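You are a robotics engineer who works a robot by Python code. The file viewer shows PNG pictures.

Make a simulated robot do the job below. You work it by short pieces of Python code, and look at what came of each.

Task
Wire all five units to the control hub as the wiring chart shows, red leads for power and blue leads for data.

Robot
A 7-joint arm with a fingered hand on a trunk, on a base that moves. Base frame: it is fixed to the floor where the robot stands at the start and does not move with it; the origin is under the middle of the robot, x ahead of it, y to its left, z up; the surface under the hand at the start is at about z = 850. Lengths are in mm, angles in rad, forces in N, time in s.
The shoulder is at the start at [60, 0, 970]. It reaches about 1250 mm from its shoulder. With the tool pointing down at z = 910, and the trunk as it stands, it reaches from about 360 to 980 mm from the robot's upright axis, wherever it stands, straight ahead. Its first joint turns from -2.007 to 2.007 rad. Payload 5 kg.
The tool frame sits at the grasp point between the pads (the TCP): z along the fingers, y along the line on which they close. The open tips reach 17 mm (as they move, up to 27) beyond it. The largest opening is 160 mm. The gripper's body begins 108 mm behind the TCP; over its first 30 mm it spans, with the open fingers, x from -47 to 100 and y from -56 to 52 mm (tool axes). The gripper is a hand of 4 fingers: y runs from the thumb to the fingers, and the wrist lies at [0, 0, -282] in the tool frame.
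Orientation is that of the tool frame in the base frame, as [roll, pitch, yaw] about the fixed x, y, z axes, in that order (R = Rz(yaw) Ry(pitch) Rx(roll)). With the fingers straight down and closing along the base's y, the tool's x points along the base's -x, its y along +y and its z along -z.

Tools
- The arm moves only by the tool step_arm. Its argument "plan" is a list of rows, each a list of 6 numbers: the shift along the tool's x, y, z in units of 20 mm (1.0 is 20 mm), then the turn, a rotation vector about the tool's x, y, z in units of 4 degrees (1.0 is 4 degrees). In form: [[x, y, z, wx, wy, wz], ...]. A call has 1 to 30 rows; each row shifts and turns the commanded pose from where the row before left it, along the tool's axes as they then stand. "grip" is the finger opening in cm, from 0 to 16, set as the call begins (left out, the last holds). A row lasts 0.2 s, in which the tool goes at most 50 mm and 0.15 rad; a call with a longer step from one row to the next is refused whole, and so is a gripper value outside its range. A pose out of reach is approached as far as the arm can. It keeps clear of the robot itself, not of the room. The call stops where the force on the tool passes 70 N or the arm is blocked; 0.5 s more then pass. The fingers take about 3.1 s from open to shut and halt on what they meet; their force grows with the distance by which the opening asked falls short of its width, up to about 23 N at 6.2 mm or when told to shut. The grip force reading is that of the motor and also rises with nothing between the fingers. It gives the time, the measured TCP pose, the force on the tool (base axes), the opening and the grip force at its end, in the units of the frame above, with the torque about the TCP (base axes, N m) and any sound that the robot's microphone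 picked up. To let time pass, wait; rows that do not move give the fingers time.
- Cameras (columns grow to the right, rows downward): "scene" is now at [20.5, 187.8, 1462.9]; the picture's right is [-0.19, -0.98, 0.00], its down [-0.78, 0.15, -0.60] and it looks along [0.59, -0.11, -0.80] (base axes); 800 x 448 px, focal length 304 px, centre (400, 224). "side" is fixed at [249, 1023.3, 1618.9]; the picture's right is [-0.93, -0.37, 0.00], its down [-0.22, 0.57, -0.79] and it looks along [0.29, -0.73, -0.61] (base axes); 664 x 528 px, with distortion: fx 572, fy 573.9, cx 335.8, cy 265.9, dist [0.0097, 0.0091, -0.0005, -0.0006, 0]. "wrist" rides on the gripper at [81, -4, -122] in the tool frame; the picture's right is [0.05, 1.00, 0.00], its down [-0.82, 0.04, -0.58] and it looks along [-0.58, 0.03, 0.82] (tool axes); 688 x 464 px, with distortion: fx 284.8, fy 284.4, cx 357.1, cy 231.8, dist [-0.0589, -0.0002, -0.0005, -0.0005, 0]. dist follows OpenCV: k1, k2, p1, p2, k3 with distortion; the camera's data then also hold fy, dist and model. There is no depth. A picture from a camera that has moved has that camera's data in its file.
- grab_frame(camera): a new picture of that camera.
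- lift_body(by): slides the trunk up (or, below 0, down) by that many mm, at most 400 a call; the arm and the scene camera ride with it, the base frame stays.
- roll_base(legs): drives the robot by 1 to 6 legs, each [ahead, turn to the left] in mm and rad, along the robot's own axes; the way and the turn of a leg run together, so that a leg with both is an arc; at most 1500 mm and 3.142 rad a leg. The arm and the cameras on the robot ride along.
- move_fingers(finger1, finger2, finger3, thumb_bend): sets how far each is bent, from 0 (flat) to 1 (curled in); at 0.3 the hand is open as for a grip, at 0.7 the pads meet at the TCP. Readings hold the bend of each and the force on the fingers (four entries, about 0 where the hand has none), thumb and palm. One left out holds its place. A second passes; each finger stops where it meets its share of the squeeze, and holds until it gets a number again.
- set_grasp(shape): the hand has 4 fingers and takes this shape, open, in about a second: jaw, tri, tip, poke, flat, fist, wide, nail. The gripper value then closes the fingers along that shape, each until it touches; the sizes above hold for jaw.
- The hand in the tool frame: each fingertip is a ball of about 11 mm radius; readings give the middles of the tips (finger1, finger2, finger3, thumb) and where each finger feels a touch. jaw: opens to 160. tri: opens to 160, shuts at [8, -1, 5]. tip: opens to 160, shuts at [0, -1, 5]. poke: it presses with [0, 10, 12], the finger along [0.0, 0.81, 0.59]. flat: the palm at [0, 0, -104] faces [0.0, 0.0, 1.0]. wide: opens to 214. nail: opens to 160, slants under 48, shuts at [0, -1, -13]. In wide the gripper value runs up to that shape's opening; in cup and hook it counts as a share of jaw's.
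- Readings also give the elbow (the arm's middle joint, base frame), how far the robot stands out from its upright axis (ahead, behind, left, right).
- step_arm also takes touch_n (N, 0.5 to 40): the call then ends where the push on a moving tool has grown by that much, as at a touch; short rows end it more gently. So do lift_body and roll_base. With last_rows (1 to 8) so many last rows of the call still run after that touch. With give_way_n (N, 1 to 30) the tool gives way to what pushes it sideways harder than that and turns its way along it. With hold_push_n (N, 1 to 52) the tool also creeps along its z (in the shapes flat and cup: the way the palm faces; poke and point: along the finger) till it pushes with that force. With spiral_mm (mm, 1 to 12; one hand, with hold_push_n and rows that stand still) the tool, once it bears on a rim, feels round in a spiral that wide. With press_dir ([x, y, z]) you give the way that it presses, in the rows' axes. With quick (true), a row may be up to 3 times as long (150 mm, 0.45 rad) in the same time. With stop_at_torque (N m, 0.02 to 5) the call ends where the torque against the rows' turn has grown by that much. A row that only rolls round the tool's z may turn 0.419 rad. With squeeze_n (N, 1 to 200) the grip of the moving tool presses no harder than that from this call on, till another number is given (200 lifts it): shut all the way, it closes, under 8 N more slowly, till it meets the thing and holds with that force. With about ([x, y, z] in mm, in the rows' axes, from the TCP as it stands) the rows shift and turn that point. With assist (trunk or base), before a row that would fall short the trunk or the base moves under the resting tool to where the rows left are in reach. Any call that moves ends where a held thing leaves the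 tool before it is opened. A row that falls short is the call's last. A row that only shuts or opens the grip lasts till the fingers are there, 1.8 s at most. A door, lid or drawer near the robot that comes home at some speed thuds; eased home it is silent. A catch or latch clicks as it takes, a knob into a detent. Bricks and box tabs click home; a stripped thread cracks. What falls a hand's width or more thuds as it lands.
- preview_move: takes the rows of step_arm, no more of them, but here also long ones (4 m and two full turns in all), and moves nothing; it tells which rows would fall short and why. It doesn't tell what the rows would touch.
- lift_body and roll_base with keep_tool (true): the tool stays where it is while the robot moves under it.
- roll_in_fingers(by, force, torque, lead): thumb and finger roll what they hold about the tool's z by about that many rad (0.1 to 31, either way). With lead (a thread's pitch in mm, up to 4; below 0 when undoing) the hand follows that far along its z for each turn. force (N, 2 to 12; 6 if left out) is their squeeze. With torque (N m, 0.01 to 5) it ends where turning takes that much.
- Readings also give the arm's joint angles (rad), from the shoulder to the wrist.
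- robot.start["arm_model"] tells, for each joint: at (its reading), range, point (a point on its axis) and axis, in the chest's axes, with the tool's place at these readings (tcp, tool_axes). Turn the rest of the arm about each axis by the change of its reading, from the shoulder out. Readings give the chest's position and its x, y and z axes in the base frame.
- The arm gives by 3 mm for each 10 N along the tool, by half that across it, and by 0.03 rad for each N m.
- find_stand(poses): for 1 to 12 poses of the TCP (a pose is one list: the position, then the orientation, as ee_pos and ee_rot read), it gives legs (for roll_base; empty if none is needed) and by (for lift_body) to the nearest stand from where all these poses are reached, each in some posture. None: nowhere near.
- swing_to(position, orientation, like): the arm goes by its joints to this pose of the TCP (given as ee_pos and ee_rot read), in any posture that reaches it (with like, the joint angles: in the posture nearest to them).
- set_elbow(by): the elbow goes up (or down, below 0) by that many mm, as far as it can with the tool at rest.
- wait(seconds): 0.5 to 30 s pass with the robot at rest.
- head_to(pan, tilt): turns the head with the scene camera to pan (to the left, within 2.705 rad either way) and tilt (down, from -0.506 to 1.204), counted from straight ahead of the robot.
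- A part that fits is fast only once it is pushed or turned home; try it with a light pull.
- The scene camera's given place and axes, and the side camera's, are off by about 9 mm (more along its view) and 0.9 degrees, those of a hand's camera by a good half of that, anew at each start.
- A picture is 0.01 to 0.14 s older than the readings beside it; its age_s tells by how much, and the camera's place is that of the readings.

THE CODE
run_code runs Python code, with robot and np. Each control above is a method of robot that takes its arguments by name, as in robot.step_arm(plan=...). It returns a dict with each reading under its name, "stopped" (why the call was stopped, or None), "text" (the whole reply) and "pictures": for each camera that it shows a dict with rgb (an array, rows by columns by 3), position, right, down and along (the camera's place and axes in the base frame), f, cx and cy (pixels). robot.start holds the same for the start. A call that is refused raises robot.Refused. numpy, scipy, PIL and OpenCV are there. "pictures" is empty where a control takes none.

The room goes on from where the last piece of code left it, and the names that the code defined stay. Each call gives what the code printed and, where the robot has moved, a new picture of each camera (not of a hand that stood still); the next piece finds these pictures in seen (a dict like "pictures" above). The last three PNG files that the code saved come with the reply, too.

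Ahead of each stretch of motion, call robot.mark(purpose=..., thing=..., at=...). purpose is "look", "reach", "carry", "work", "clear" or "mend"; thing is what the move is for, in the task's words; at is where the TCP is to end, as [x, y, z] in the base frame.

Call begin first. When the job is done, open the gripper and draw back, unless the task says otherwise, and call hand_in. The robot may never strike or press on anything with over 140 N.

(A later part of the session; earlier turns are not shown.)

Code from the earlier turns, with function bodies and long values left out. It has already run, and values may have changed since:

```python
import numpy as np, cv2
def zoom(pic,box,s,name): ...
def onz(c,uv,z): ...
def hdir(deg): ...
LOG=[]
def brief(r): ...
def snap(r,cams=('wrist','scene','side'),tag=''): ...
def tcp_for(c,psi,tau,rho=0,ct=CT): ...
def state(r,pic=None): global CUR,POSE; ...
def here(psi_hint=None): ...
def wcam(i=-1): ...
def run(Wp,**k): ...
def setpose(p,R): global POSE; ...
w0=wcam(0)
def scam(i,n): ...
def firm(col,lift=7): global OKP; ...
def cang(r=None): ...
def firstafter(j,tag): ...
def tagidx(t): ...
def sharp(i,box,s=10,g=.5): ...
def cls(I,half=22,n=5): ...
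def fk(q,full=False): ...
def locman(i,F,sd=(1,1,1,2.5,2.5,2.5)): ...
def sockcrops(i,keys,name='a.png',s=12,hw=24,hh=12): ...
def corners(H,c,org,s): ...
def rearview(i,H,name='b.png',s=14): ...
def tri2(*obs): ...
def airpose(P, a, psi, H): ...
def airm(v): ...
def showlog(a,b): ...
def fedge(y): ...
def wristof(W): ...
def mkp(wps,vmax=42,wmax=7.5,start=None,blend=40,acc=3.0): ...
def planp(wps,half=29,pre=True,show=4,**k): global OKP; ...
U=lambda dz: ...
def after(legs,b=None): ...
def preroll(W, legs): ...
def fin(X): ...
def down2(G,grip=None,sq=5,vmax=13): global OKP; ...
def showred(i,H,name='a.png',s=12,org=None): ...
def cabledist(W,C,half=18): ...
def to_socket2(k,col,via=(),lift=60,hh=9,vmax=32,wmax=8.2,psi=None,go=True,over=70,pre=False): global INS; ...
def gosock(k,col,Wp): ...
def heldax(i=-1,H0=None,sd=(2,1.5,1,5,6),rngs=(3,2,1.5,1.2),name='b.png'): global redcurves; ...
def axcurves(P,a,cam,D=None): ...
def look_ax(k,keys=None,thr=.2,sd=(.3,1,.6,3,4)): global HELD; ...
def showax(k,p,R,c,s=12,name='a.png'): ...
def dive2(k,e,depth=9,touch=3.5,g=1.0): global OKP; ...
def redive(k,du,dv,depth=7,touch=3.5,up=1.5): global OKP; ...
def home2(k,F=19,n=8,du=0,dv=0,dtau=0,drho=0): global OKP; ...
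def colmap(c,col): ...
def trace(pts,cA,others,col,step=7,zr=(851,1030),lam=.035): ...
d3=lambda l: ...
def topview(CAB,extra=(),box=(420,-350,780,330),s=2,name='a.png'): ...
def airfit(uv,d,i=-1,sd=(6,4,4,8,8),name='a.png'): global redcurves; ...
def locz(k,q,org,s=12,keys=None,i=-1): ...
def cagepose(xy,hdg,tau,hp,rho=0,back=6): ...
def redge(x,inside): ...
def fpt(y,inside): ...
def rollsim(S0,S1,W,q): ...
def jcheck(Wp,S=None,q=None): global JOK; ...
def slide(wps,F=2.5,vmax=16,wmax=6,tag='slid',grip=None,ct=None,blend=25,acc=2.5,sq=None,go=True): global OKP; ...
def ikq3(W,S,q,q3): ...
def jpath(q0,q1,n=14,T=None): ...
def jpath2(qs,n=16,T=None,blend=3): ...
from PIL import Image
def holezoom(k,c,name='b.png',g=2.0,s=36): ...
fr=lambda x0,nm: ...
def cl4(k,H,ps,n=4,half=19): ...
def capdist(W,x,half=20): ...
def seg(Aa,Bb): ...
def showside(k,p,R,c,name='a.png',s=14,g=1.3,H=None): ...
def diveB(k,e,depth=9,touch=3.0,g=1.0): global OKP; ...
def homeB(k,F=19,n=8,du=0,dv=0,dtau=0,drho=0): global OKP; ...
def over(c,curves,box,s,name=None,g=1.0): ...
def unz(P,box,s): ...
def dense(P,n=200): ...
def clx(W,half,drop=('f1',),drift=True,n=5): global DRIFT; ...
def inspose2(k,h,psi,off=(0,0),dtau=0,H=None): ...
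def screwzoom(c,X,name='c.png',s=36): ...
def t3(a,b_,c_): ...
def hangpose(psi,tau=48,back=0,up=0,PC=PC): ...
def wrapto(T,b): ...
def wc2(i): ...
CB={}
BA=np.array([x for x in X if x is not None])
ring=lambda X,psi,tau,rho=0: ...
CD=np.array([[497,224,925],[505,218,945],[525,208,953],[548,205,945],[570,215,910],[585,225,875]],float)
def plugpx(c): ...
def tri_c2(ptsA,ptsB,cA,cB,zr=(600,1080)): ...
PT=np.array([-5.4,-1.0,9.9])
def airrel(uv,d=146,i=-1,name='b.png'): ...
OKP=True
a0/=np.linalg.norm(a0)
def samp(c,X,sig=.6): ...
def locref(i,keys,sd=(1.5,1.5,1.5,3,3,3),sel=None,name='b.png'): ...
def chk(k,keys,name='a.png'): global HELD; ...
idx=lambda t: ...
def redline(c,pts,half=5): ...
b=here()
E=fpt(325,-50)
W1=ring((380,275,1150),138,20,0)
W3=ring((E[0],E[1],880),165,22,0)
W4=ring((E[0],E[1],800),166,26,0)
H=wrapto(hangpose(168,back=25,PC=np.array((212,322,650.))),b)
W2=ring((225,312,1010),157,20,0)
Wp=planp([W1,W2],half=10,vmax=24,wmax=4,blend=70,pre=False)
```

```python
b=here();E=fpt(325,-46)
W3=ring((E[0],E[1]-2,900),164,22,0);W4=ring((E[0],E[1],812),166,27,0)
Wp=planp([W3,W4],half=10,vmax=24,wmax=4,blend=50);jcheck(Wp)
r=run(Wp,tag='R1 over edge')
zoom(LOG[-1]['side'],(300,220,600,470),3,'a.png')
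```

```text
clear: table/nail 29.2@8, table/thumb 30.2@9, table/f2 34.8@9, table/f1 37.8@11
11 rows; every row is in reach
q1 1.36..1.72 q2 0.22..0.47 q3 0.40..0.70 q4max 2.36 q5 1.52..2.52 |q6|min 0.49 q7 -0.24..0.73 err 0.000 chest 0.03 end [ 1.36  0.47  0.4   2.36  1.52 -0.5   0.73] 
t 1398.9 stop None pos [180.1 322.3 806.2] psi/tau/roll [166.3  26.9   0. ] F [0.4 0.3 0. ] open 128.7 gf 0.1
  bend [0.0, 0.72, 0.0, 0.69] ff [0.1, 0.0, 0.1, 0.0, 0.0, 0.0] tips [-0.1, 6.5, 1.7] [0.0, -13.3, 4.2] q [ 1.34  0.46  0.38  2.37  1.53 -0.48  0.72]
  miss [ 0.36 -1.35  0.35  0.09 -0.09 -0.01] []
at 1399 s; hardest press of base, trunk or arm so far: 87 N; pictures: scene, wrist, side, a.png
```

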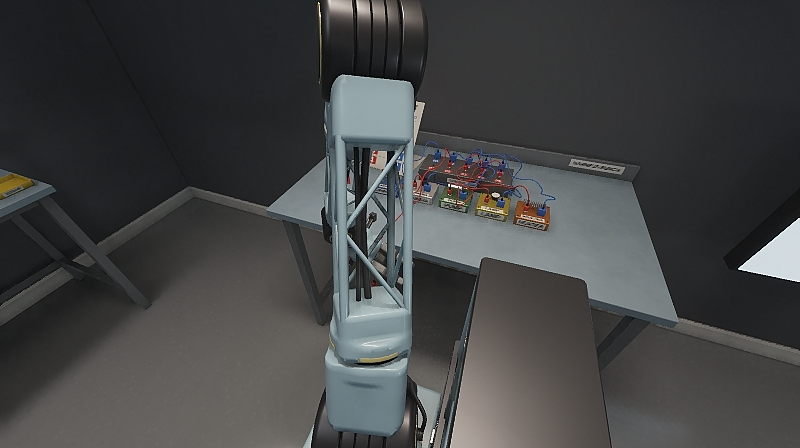

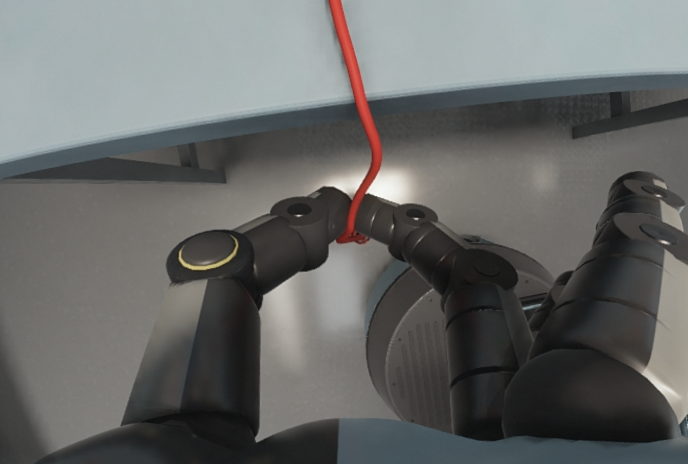

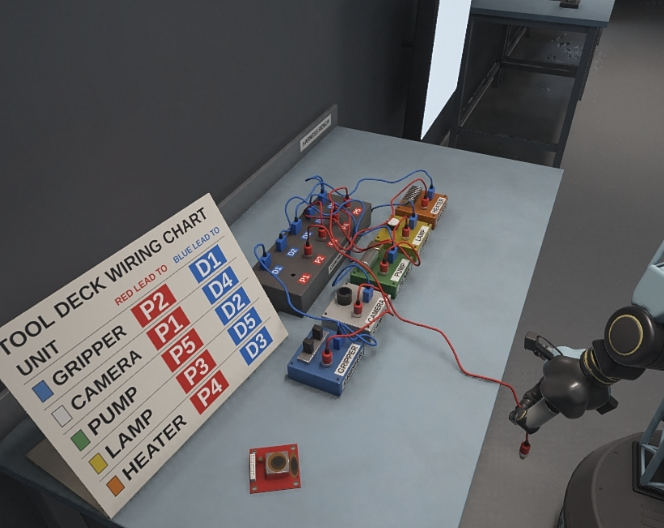

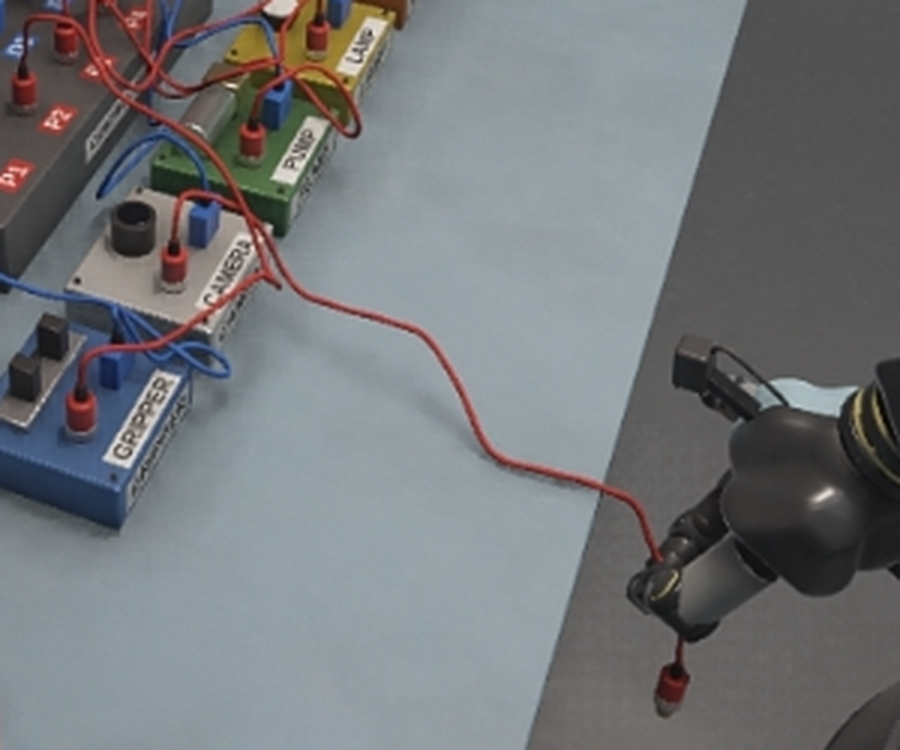

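```python
robot.mark(purpose='clear',thing="camera's red lead",at=here()[:3].round().tolist())
r=state(robot.step_arm(plan=[[0,0,0,0,0,0]]*4,grip=3.6));brief(r)
r=state(robot.wait(seconds=12));snap(r,tag='R1 hanging')
zoom(LOG[-1]['side'],(450,360,560,480),7,'a.png')
```

```text
t 1401.2 stop None pos [180.2 322.3 806.3] psi/tau/roll [166.3  26.9   0. ] F [ 0.31 -0.17  0.03] open 36.2 gf 0.0
  bend [0.01, 0.61, 0.01, 0.61] ff [0.0, 0.1, 0.1, 0.0, 0.0, 0.1] tips [0.3, 28.0, 5.8] [0.2, -30.1, 4.3] q [ 1.34  0.46  0.38  2.37  1.53 -0.48  0.72]
at 1414 s; hardest press of base, trunk or arm so far: 87 N; pictures: scene, wrist, side, a.png
```

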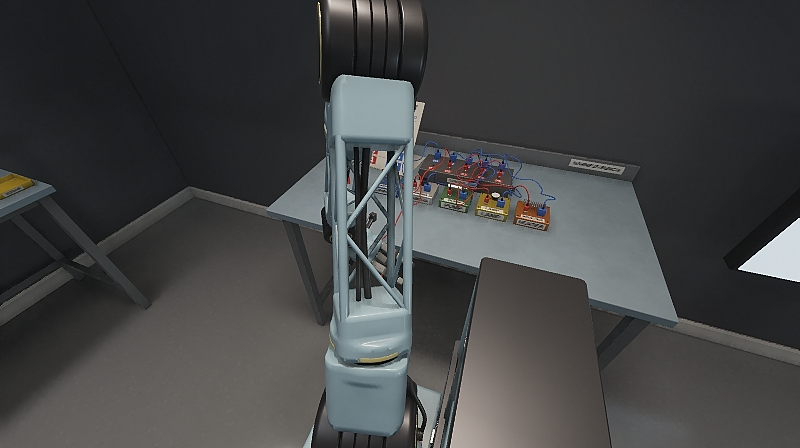

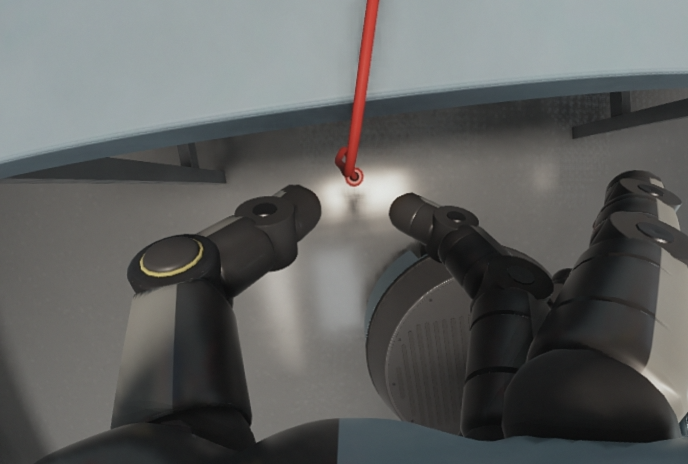

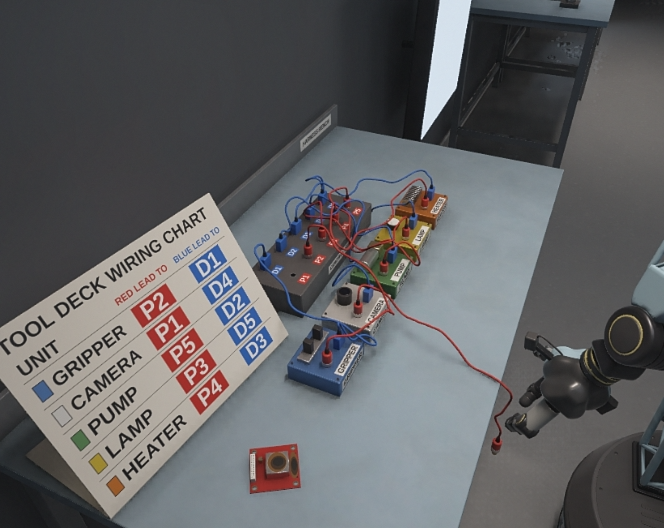

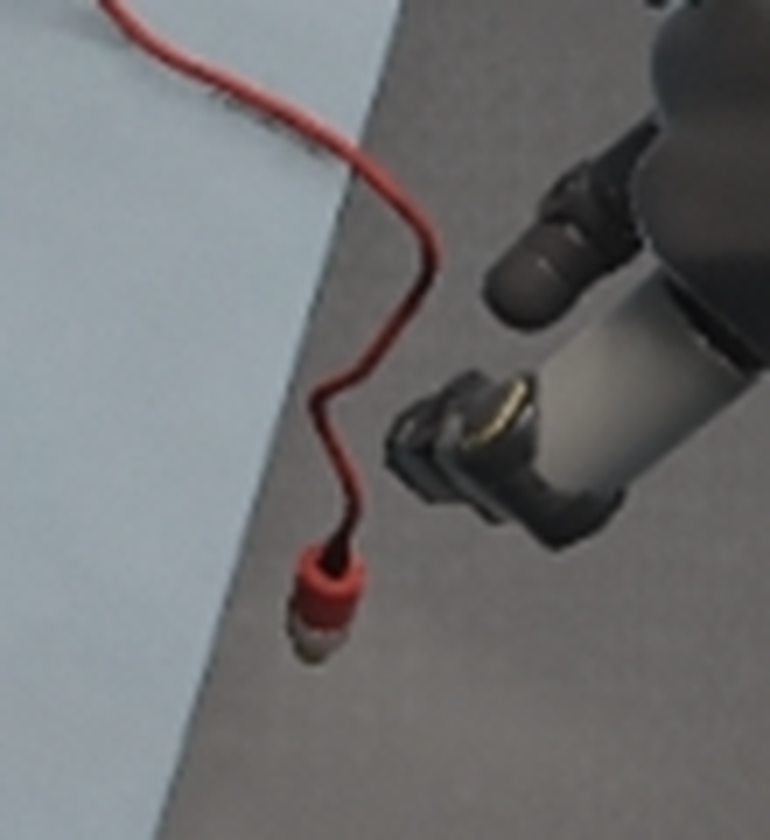

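```python
snap(CUR,tag='R1 hanging')
A=wcam(-1);S=scam(-1,'side')
zoom(LOG[-1]['wrist'],(325,140,385,200),12,'b.png')
uvs=unz((334,568),(450,360),7)
X,e=tri2((A,(354,177)),(S,uvs));print(X,e,fin(X),np.linalg.norm(X-A['position']))
PCn,an=airfit((354,177),np.linalg.norm(X-A['position']),sd=(4,3,3,8,8))
ps=unz([(337,545),(356,505),(318,405),(362,375),(432,265),(400,200),(355,158)],(450,360),7)
CH=np.array([onz(S,q,z_) for q,z_ in zip(ps,[X[2]+10,X[2]+25,X[2]+70,X[2]+90,830,848,853])]);print(CH.round())
```

```text
[204.48 318.19 706.66] [0.3, 0.3] -19.847733906384725 246.61289954244515
red fit [ 0.85  0.05  0.46 -1.04  1.28] n 74 err 0.09
origin [336 160]
centre [205.3 318.1 691.8] axis [-0.03 -0.01 -1.  ] rel. pinch [  21.    -3.7 -109.1]
[[205. 318. 717.]
 [203. 316. 732.]
 [219. 325. 777.]
 [211. 328. 797.]
 [202. 316. 830.]
 [213. 315. 848.]
 [225. 310. 853.]]
at 1417 s; hardest press of base, trunk or arm so far: 87 N; pictures: b.png, a.png
```

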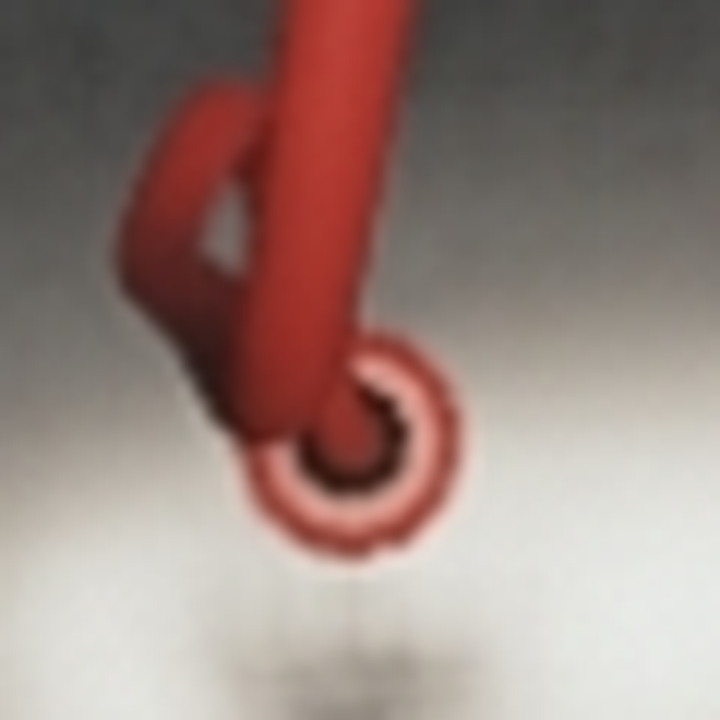

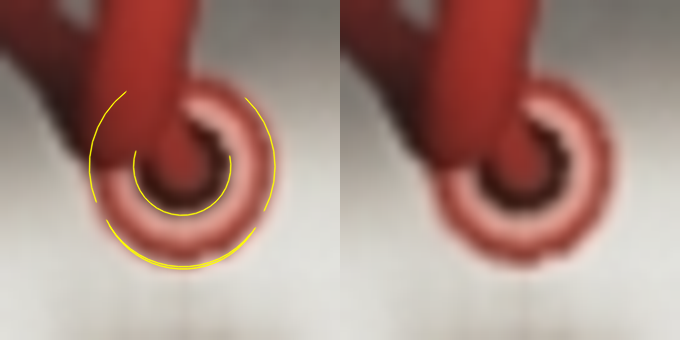

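```python
b=here();Pq=PCn+[-1,0,-2.5]
T=wrapto(tcp_for(Pq,166,48,2,PT),b);H0=T+np.r_[22*hdir(166),0,0,0]
Wp=planp([np.r_[168,324,750,b[3],40,1],H0+np.r_[10*hdir(166),0,0,0]+U(6),H0],half=20,vmax=24,wmax=5,blend=30);jcheck(Wp)
for w in Wp[::2].tolist()+[T]: print(np.round(w),{k:v[0] for k,v in cabledist(np.array(w),CH,26).items()})
if OKP and JOK:
    robot.mark(purpose='reach',thing="camera's red lead, hub plug",at=T[:3].round().tolist())
    r=run(Wp,grip=3.2)
    zoom(LOG[-1]['wrist'],(290,100,420,240),7,'a.png')
```

```text
clear: table/thumb 30.5@0, table/f1 37.1@0, table/nail 37.6@0, table/f2 39.7@0
8 rows; every row is in reach
q1 1.15..1.34 q2 0.46..0.86 q3 0.33..0.38 q4max 2.44 q5 0.95..1.53 |q6|min 0.49 q7 0.72..1.44 err 0.000 chest -0.11 end [ 1.15  0.86  0.33  2.41  0.95 -1.09  1.44] 
[ 182.  323.  806. -194.   27.   -0.] {'nail': 20, 'thumb': 16}
[ 178.  323.  790. -194.   31.    0.] {'thumb': 20}
[ 170.  324.  755. -194.   39.    1.] {}
[ 170.  325.  715. -194.   46.    2.] {}
[ 179.  324.  700. -194.   48.    2.] {}
[ 200.  318.  700. -194.   48.    2.] {'f2': 20, 'cam': 21, 'thumb': 18}
t 1421.4 stop None pos [178.3 321.9 697.9] psi/tau/roll [165.9  47.9   2.3] F [-0.4  0.2 -0.7] open 31.0 gf 0.0
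  bend [0.01, 0.62, 0.03, 0.62] ff [0.1, 0.1, 0.0, 0.0, 0.0, 0.1] tips [0.4, 26.4, 5.5] [0.1, -28.7, 4.1] q [ 1.16  0.87  0.33  2.41  0.96 -1.1   1.44]
  miss [ 1.36 -1.22 -1.47 -0.14 -0.01  0.25] []
at 1422 s; hardest press of base, trunk or arm so far: 87 N; pictures: scene, wrist, side, a.png
```

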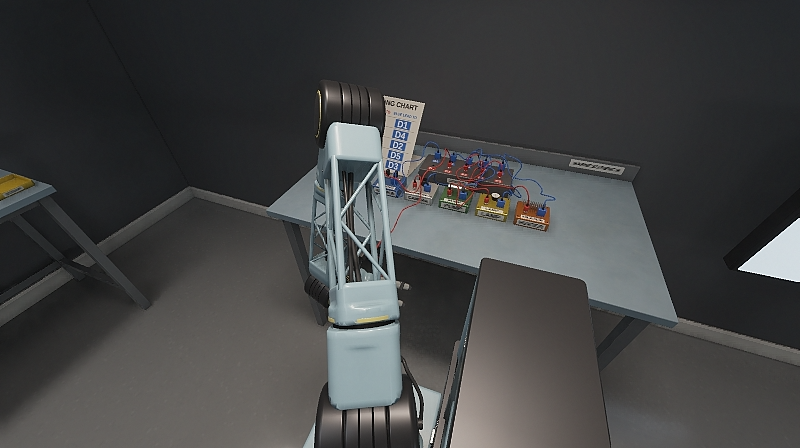

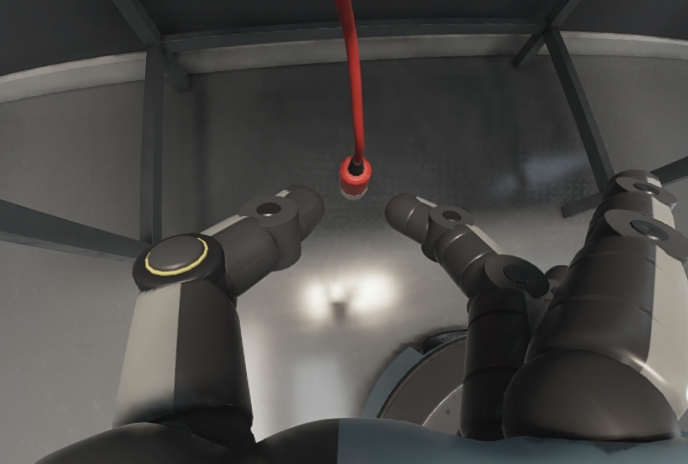

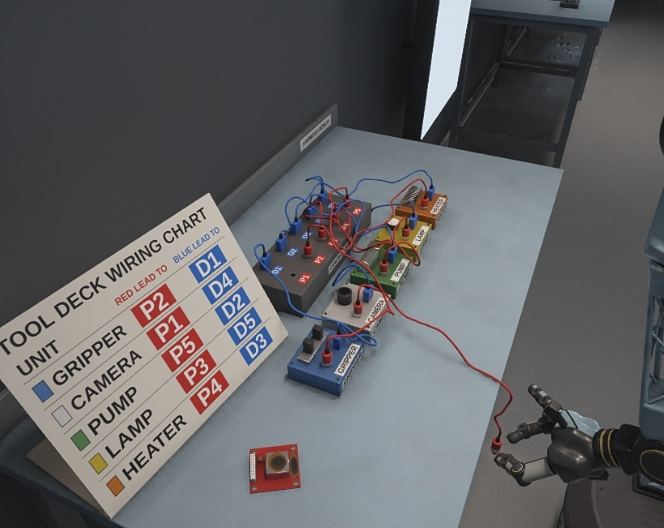

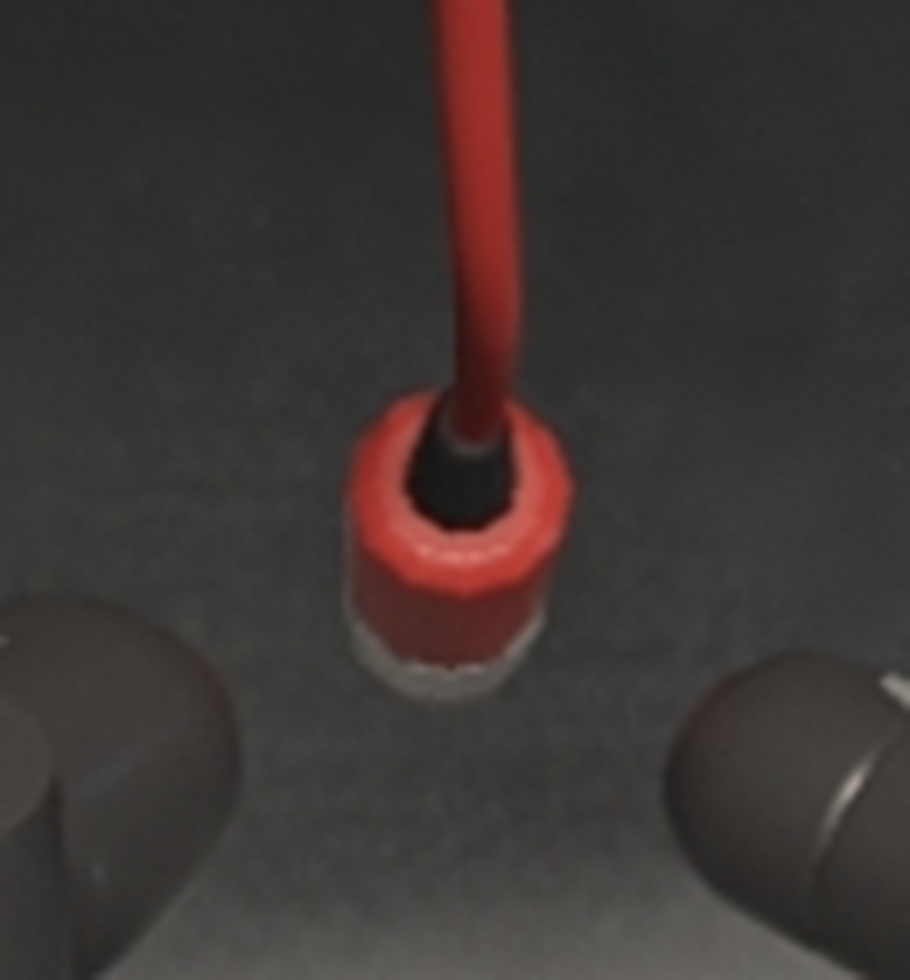

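```python
uv=unz((461,484),(290,100),7)
Pt,at=airrel(uv,148)
p,R=POSE;Pw=p+R@Pt;o=wcam(-1)['position'];v=(Pw-o)/np.linalg.norm(Pw-o)
Pq=Pw+2.5*v-1.0*hdir(166);print(Pw,Pq)
b=here();PT=np.array([-5.5,-1.2,10.5])
T=wrapto(tcp_for(Pq,166,48,2,PT),b);print(np.round(T-b,1))
s=np.array([0,.15,.45,.75,.93,1,1]);OKP=True
r=run(b+np.outer(s,T-b),grip=2.4)
iA=[i for i,d in enumerate(LOG) if abs(d['r'].get('time_s',0)-1342.3)<.06][-1]+1
ims=[np.array(Image.fromarray(LOG[i]['wrist']['rgb']).crop((315,165,405,265)).resize((90*6,100*6),Image.BICUBIC)) for i in (iA,-1)]
Image.fromarray(np.clip(np.hstack(ims)*1.4,0,255).astype(np.uint8)).save('a.png')
```

```text
red fit [-1.14 -0.08 -0.36 -0.51  0.27] n 79 err 0.17
origin [331 149]
centre [202.6 318.8 693.4] axis [-0.01 -0.01 -1.  ] rel. pinch [17.8 -2.  -1.1]
-1 tool [11.1 -2.1 20. ] [-0.75 -0.03  0.67] tips mid along -2.0 normal 18.6 side 0.9
[202.56 318.84 693.37] [204.44 318.24 691.07]
[19.7 -4.   3.7  0.1  0.  -0.2]
t 1426.2 stop None pos [198.8 315.8 702.6] psi/tau/roll [165.7  48.4   2. ] F [ 0.7 -0.7  0.1] open 24.5 gf 0.1
  bend [0.01, 0.64, 0.07, 0.64] ff [0.0, 0.0, 0.0, 0.0, 0.0, 0.0] tips [-0.6, 21.5, 5.9] [0.2, -24.2, 4.0] q [ 1.18  0.85  0.32  2.39  0.93 -1.08  1.42]
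  miss [-0.77 -0.76  1.88 -0.12  0.33  0.  ] []
at 1427 s; hardest press of base, trunk or arm so far: 87 N; pictures: scene, wrist, side, b.png, a.png
```

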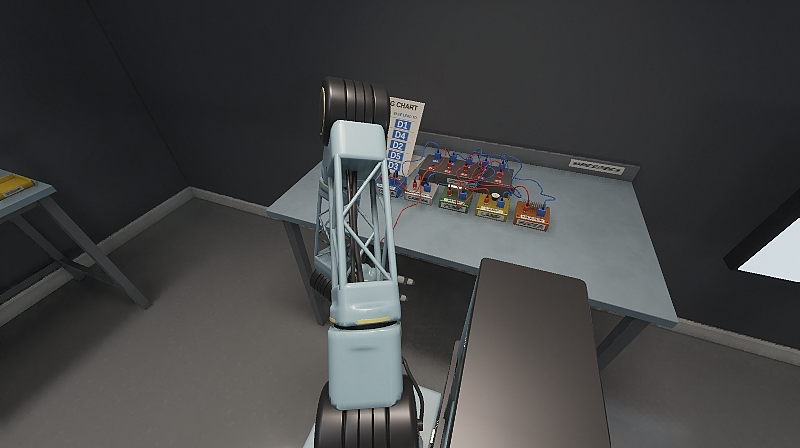

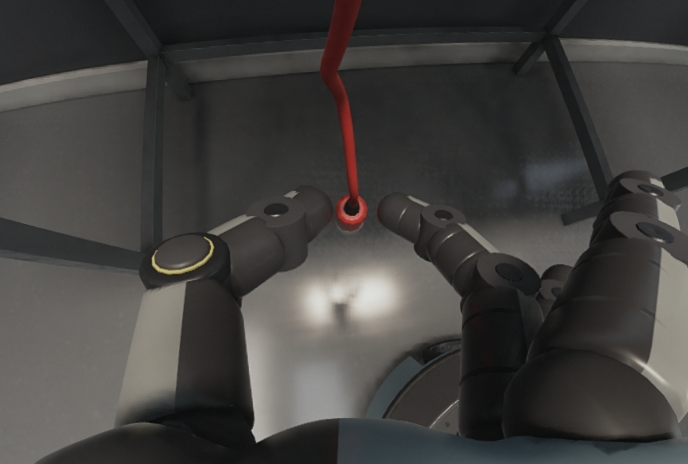

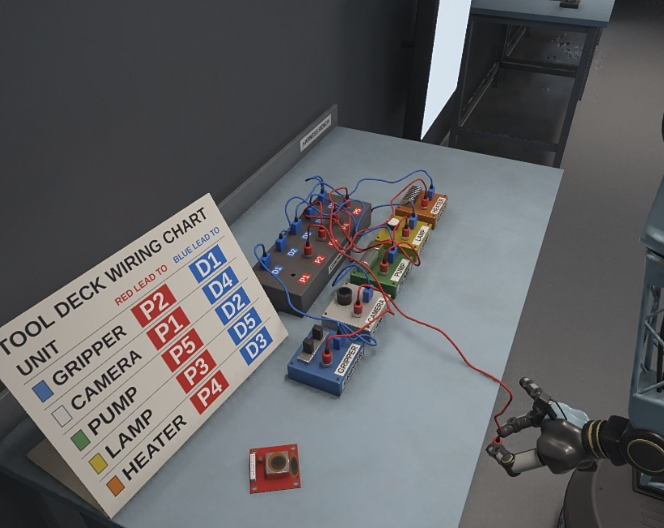

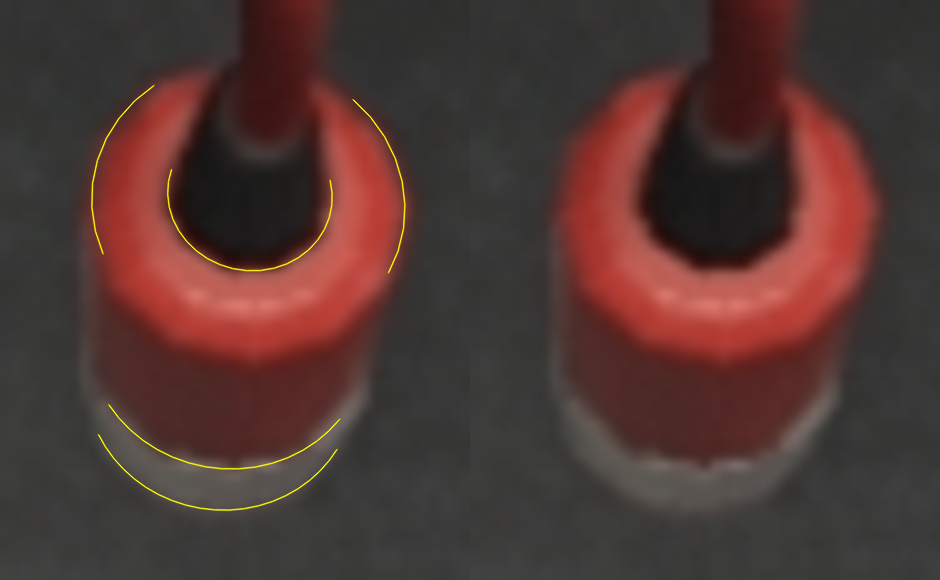

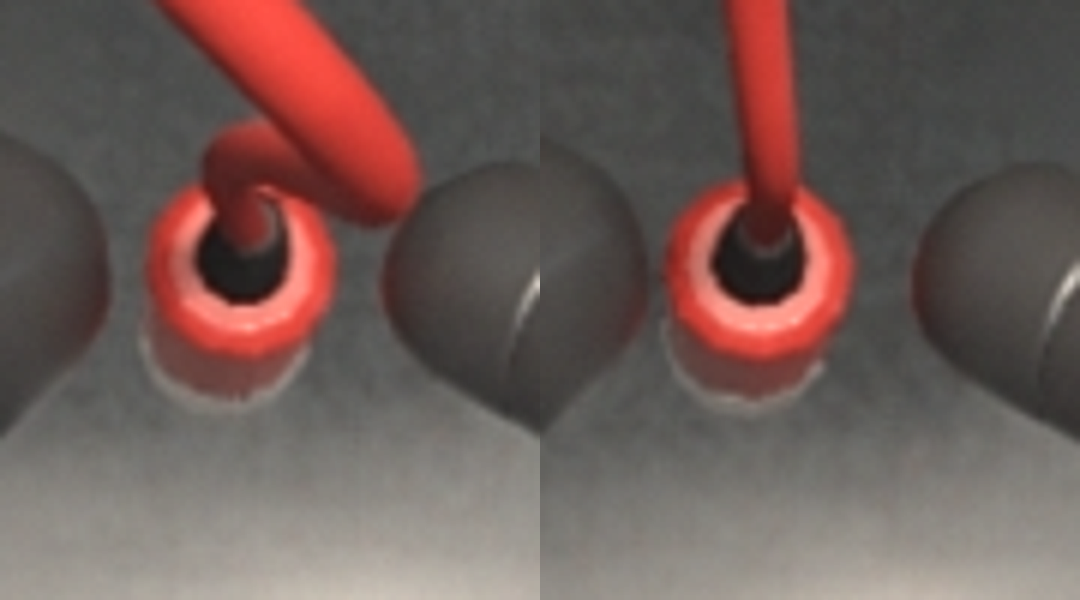

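```python
r=state(robot.step_arm(plan=[[0]*6]*2,grip=0,squeeze_n=5));brief(r);cang(r);snap(r,cams=('wrist',))
ok=r['finger forces'][1]>2
if ok:
    r=firm('R',lift=7);cang(r)
ims=[np.array(Image.fromarray(LOG[i]['wrist']['rgb']).crop((315,165,405,265)).resize((90*6,100*6),Image.BICUBIC)) for i in (299,-1)]
Image.fromarray(np.clip(np.hstack(ims)*1.4,0,255).astype(np.uint8)).save('a.png')
```

```text
t 1430.7 stop None pos [198.8 315.8 702.6] psi/tau/roll [165.7  48.4   2. ] F [-0.05  0.19 -0.17] open 12.7 gf 4.7
  bend [0.11, 0.68, 0.11, 0.66] ff [0.0, 4.2, 0.0, 0.0, 4.0, 0.1] tips [-0.5, 14.4, 6.5] [0.4, -20.3, 4.0] q [ 1.18  0.85  0.32  2.39  0.93 -1.08  1.42]
contact [([0.3, -7.1, 1.0], 8.4), ([-0.6, 11.1, 3.3], 16.8)] ff [0.0, 4.2, 0.0, 0.0, 4.0, 0.1] F [0.2, 0.3, 0.6] z 702.6 gap 34.7
t 1433.2 stop None pos [198.2 318.  710. ] psi/tau/roll [165.7  48.4   2. ] F [ 0.1  -0.07 -0.29] open 129.7 gf 19.9
  bend [0.04, 0.68, 0.02, 0.66] ff [0.0, 20.2, 0.0, 0.0, 19.8, 0.1] tips [-0.3, 14.4, 5.5] [-0.1, -18.5, 2.5] q [ 1.18  0.84  0.32  2.4   0.94 -1.07  1.41]
[None, [0.3, 7.5, 6.7], None, [0.3, -9.5, 6.0]]
contact [([0.6, -6.9, 1.2], 11.0), ([0.4, 9.0, 3.5], 21.4)] ff [0.0, 20.2, 0.0, 0.0, 19.8, 0.1] F [-0.5, 0.2, -0.5] z 710.0 gap 32.9
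at 1433 s; hardest press of base, trunk or arm so far: 87 N; pictures: scene, wrist, side, a.png
```

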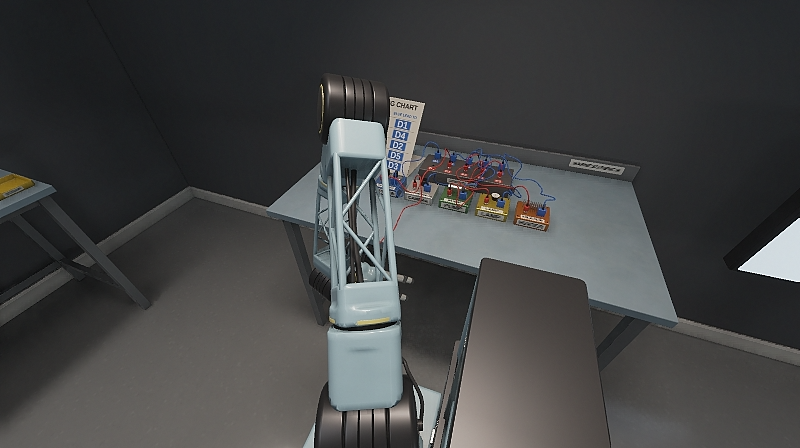

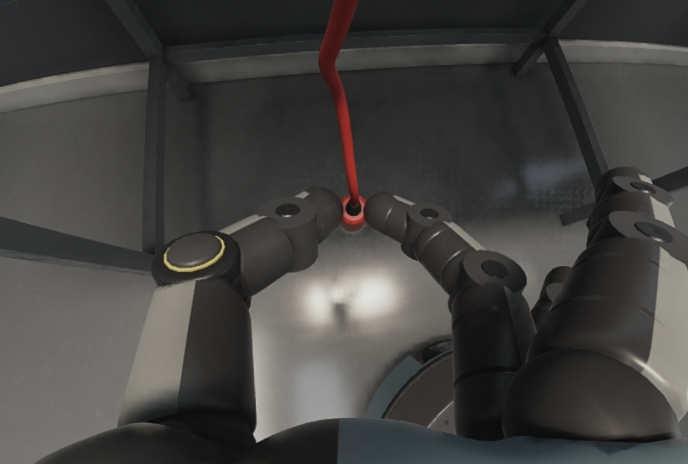

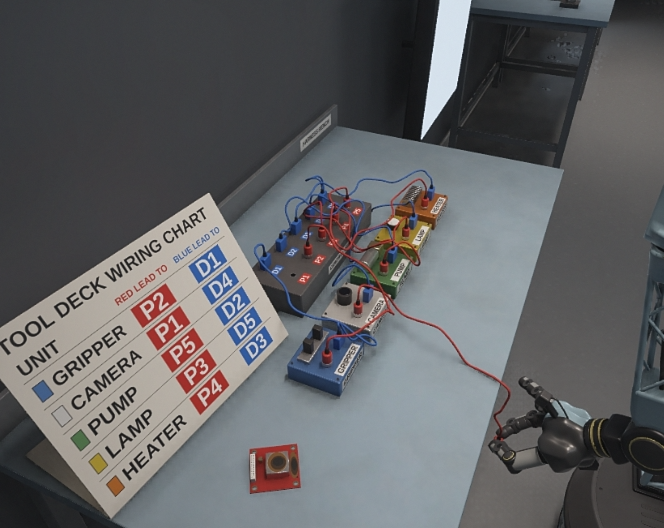

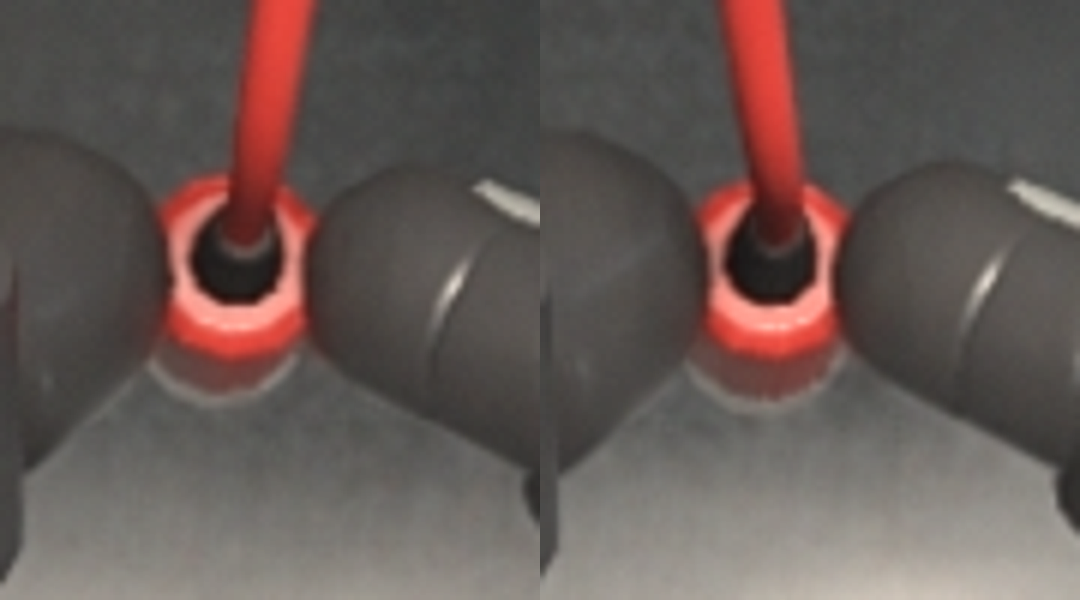

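```python
HELD=heldax(-1,(np.array([-6.6,-2.2,11.1]),np.array([a0,w0 if False else np.array([0,-1.,0])-(np.array([0,-1.,0])@a0)*a0,np.cross(a0,np.array([0,-1.,0])-(np.array([0,-1.,0])@a0)*a0)]).T),sd=(1.5,1,1,3,3),rngs=(1.5,1.2,1.0))
snap(CUR)
zoom(LOG[-1]['side'],(285,205,415,365),7,'a.png');zoom(LOG[-1]['scene'],(375,135,485,215),10,'c.png')
```

```text
red fit [ 0.39  0.07 -0.16 -1.43  1.14] n 62 err 0.14
held [-7.12 -2.08 11.14] tilt 41.4 yaw -1.1 tips [array([ -9.2, -16.3,   0.3]), array([-10.6,  16.6,  -1.8])]
origin [329 188]
at 1433 s; hardest press of base, trunk or arm so far: 87 N; pictures: b.png, a.png, c.png
```

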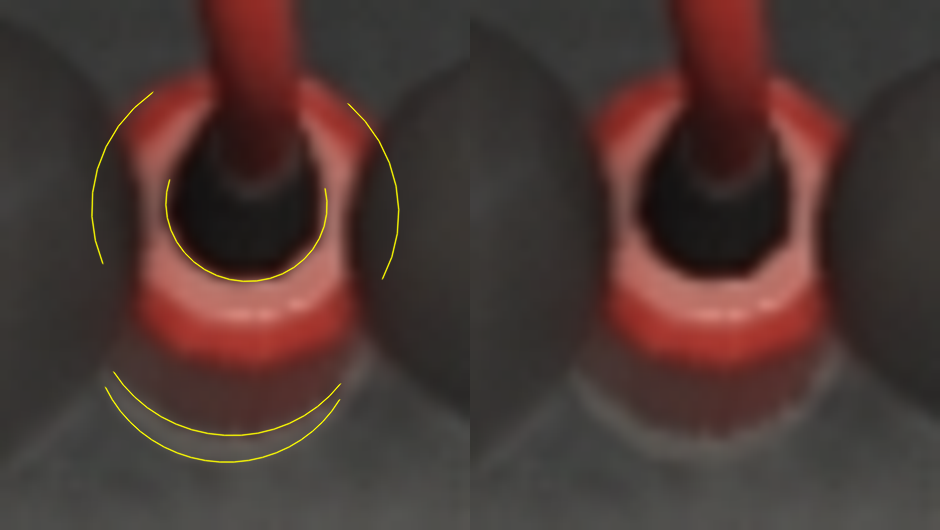

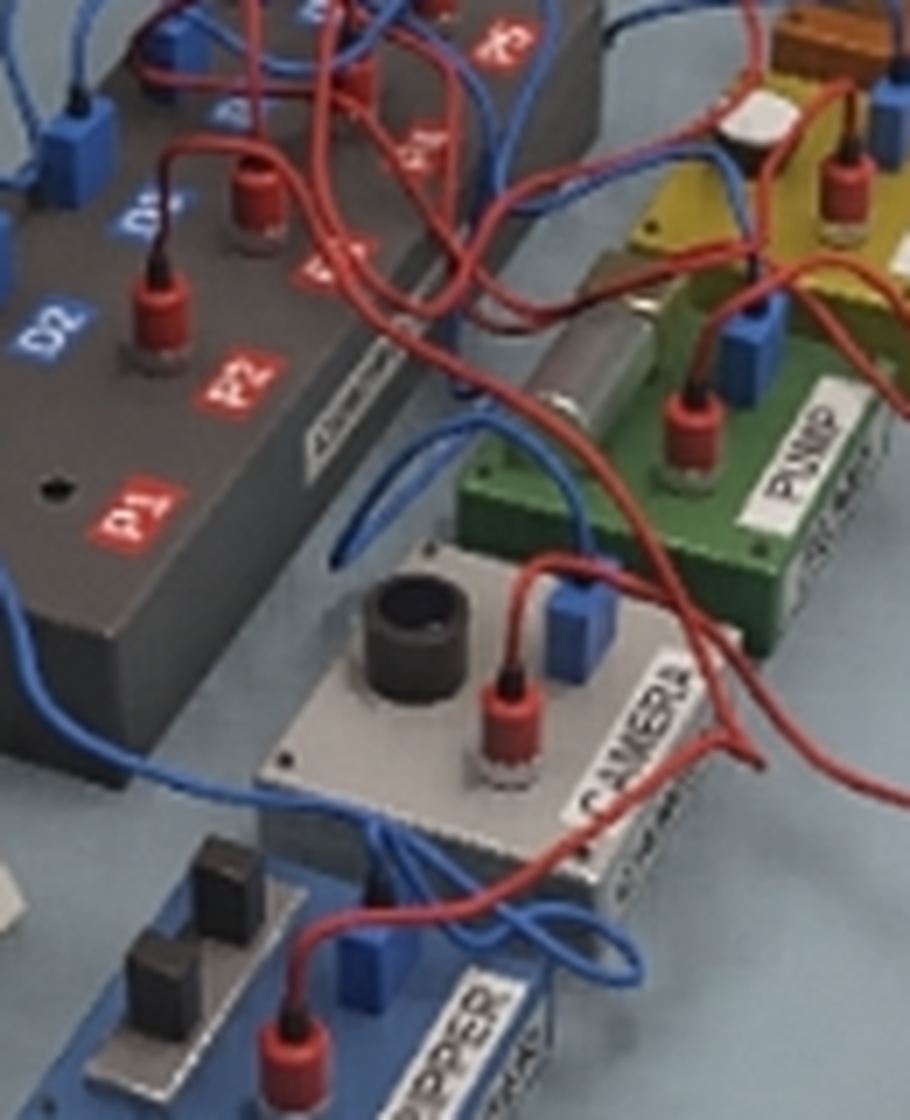

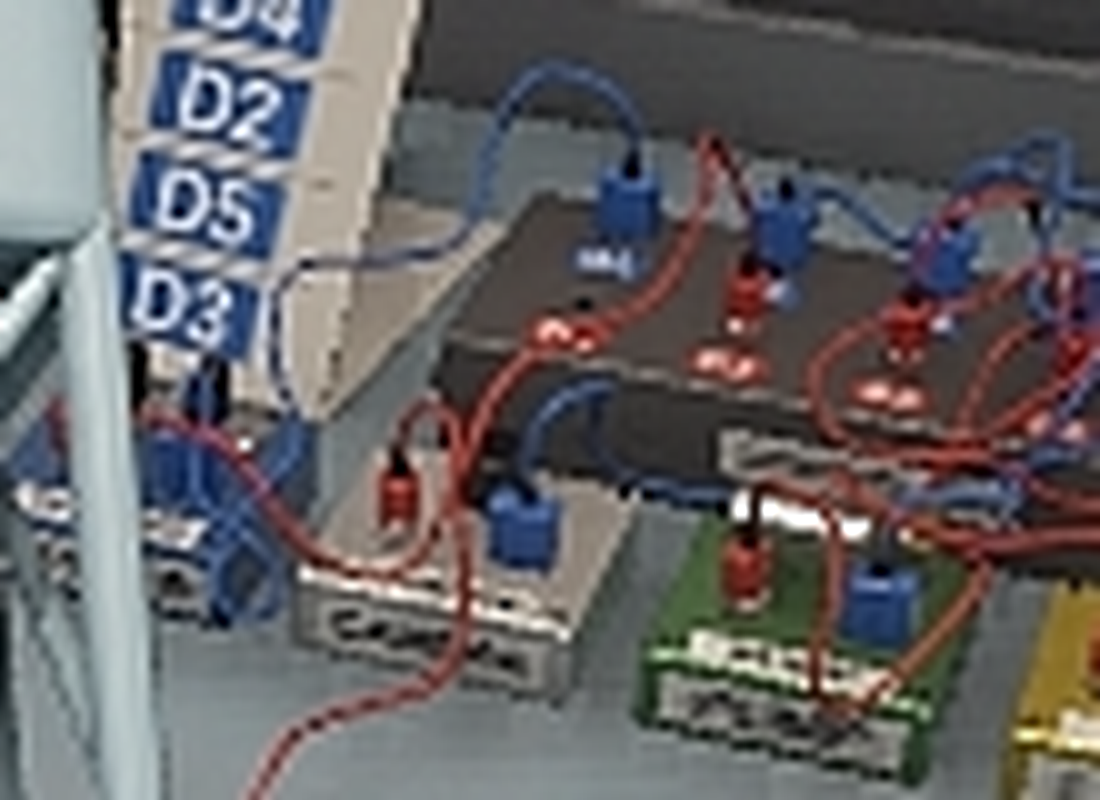

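```python
S=scam(-1,'side');Sc=scam(-1,'scene')
pa=unz([(160,255),(163,200),(172,150),(230,143),(285,175),(320,245),(370,315),(450,370),(540,415),(610,480),(680,590),(725,710),(720,740),(640,795),(560,860),(480,905),(380,917),(315,930),(297,990)],(285,205),7)
pb=unz([(755,255),(745,200),(712,140),(700,200),(680,260),(640,305),(590,325),(530,355),(485,410),(460,480),(430,545),(400,575),(330,565),(280,515),(225,445),(160,415),(60,405)],(375,135),10)
C2=np.array(tri_c2(pa,pb,S,Sc,zr=(885,1040)))
```

```text
[307.36 240.93] [645. 169. 948.] 0.4
[307.79 233.07] [641. 175. 972.] 0.4
[309.07 225.93] [ 631.  189. 1000.] 0.0
[317.36 224.93] [ 616.  183. 1002.] 0.0
[325.21 229.5 ] [606. 169. 985.] 0.3
[330.21 239.5 ] [588. 189. 979.] 0.9
[337.36 249.5 ] [569. 198. 967.] 0.2
[348.79 257.36] [540. 214. 967.] 0.5
[361.64 263.79] [510. 228. 971.] 0.8
[371.64 273.07] [487. 237. 963.] 0.2
[381.64 288.79] [464. 244. 937.] 0.4
[388.07 305.93] [447. 257. 912.] 0.2
[387.36 310.21] [431. 319. 959.] 0.0
[375.93 318.07] [462. 280. 897.] 0.1
[364.5  327.36] [456. 365. 952.] 0.3
[353.07 333.79] [473. 375. 941.] 0.4
[338.79 335.5 ] [500. 371. 923.] 0.6
[329.5  337.36] [519. 367. 908.] 0.1
[326.93 345.93] [514. 391. 912.] 0.5
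at 1433 s; hardest press of base, trunk or arm so far: 87 N; pictures: none, as the robot has not moved
```

```python
C2=np.array([(645,170,948),(641,175,972),(631,187,1000),(616,185,1001),(603,183,988),(588,189,978),(569,198,968),(540,214,967),(510,228,969),(487,237,962),(464,244,937),(447,257,912),(450,280,900),(460,320,915),(475,360,935),(500,390,945),(508,409,935)],float)
b=here()
for ps_ in (0,-10,-20,-30,-40,-50):
    Ti=wrapto(inspose2('P1',-10,ps_),b);print(ps_,np.round(Ti,1),clx(Ti,17,drop=(),drift=False,n=4))
    for k,C in [('C2',C2),('BA',BA),('CD',CD)]+list(CB.items()):
        o=cabledist(Ti,np.array(C),17)
        if o: print('   ',k,{str(n):(v[0],v[2]) if k=='C2' else v[0] for n,v in o.items()})
```

```text
0 [ 644.9  234.9  937.9 -180.    48.6    1.1] [(4.6, 'hub', 'f3'), (7.0, 'plug P3', 'f3'), (8.4, 'hub', 'nail'), (11.5, 'hub', 'thumb')]
    C2 {'f2': (-13, [594.0, 187.0, 982.0]), 'f1': (3, [616.0, 185.0, 1001.0]), 'body': (11, [522.0, 222.0, 968.0]), 'f3': (2, [562.0, 202.0, 968.0])}
    CD {'body': 25, 'f3': 21}
    hR {'f3': -9}
-10 [ 644.6  235.6  937.9 -190.    48.6    1.1] [(5.3, 'hub', 'f3'), (8.4, 'hub', 'nail'), (11.5, 'hub', 'thumb'), (12.4, 'hub', 'f2')]
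    C2 {'f2': (-6, [585.0, 190.0, 976.0]), 'f1': (4, [613.0, 184.0, 998.0]), 'body': (7, [530.0, 219.0, 968.0]), 'f3': (-4, [562.0, 202.0, 968.0])}
    BA {'thumb': 22}
    CD {'body': 22, 'f3': 13}
    hR {'f1': 22, 'f3': -4}
-20 [ 644.5  236.2  937.9 -200.    48.6    1.1] [(8.4, 'hub', 'nail'), (11.5, 'hub', 'thumb'), (12.4, 'hub', 'f2'), (18.3, 'hub', 'f3')]
    C2 {'f2': (-2, [585.0, 190.0, 976.0]), 'f1': (5, [606.0, 183.0, 991.0]), 'body': (10, [514.0, 226.0, 969.0]), 'f3': (-11, [546.0, 210.0, 967.0])}
    BA {'thumb': 20}
    CD {'f3': 6}
    hR {'f1': 20, 'f3': 1}
-30 [ 644.5  237.   937.9 -210.    48.6    1.1] [(6.6, 'feat p', 'f3'), (8.4, 'hub', 'nail'), (11.5, 'hub', 'thumb'), (12.4, 'hub', 'f2')]
    C2 {'f2': (5, [575.0, 195.0, 971.0]), 'f1': (7, [598.0, 185.0, 985.0]), 'f3': (-8, [546.0, 210.0, 967.0])}
    BA {'thumb': 23}
    CD {'f3': -2}
    hR {'f3': 20}
-40 [ 644.6  237.7  937.9 -220.    48.6    1.1] [(6.5, 'feat p', 'f3'), (7.0, 'chart', 'thumb'), (8.4, 'hub', 'nail'), (11.5, 'hub', 'thumb')]
    C2 {'f2': (14, [570.0, 198.0, 968.0]), 'f1': (9, [590.0, 188.0, 979.0]), 'f3': (-2, [538.0, 215.0, 967.0])}
    CD {'f3': -11}
-50 [ 644.8  238.3  937.9 -230.    48.6    1.1] [(5.5, 'chart', 'thumb'), (8.4, 'hub', 'nail'), (11.5, 'hub', 'thumb'), (12.4, 'hub', 'f2')]
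    C2 {'f2': (24, [562.0, 202.0, 968.0]), 'f1': (11, [575.0, 195.0, 971.0]), 'f3': (5, [538.0, 215.0, 967.0])}
    CD {'f3': -6}
at 1433 s; hardest press of base, trunk or arm so far: 87 N; pictures: none, as the robot has not moved
```

```python
b=here();T=wrapto(inspose2('P1',20,-25),b)
W1=np.r_[400,300,1065,T[3]+5,T[4:]]
Wp=planp([np.r_[166,320,790,b[3:]],np.r_[166,320,935,b[3]-2,b[4:]],np.r_[260,315,1030,b[3]-4,b[4:]],W1],half=17,vmax=28,wmax=5,blend=60);jcheck(Wp)
if OKP and JOK:
    robot.mark(purpose='carry',thing="camera's red lead to socket P1",at=T[:3].round().tolist())
    r=run(Wp,tag='R1a up');cang(r)
    zoom(LOG[-1]['side'],(270,170,560,430),3,'a.png')
    ims=[np.array(Image.fromarray(LOG[i]['wrist']['rgb']).crop((315,165,405,265)).resize((90*6,100*6),Image.BICUBIC)) for i in (-2,-1)]
    Image.fromarray(np.clip(np.hstack(ims)*1.4,0,255).astype(np.uint8)).save('b.png')
```

```text
clear: table/nail 38.7@6, table/cam 41.5@0, table/thumb 42.6@6, table/f2 49.4@6
21 rows; every row is in reach
q1 1.17..1.38 q2 0.18..0.83 q3 0.32..0.42 q4max 2.50 q5 0.95..1.83 |q6|min 0.71 q7 0.21..1.41 err 0.000 chest -0.05 end [ 1.38  0.33  0.33  1.93  1.83 -0.71  0.21] 
t 1437.9 stop None pos [ 398.2  296.6 1064.1] psi/tau/roll [160.4  48.5   1.2] F [ 0.1 -1.4  0.3] open 131.0 gf 19.2
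  bend [0.03, 0.68, 0.01, 0.66] ff [0.1, 19.8, 0.0, 0.1, 19.2, 0.0] tips [-0.3, 14.4, 5.5] [-0.1, -18.5, 2.5] q [ 1.37  0.32  0.32  1.94  1.83 -0.7   0.2 ]
  miss [ 0.66 -1.35  0.45  0.58 -0.01  0.02] []
contact [([-0.1, -7.6, 1.4], 10.5), ([0.5, 8.2, 3.5], 23.3)] ff [0.1, 19.8, 0.0, 0.1, 19.2, 0.0] F [0.1, -1.4, 0.3] z 1064.1 gap 32.9
at 1438 s; hardest press of base, trunk or arm so far: 87 N; pictures: scene, wrist, side, a.png, b.png
```

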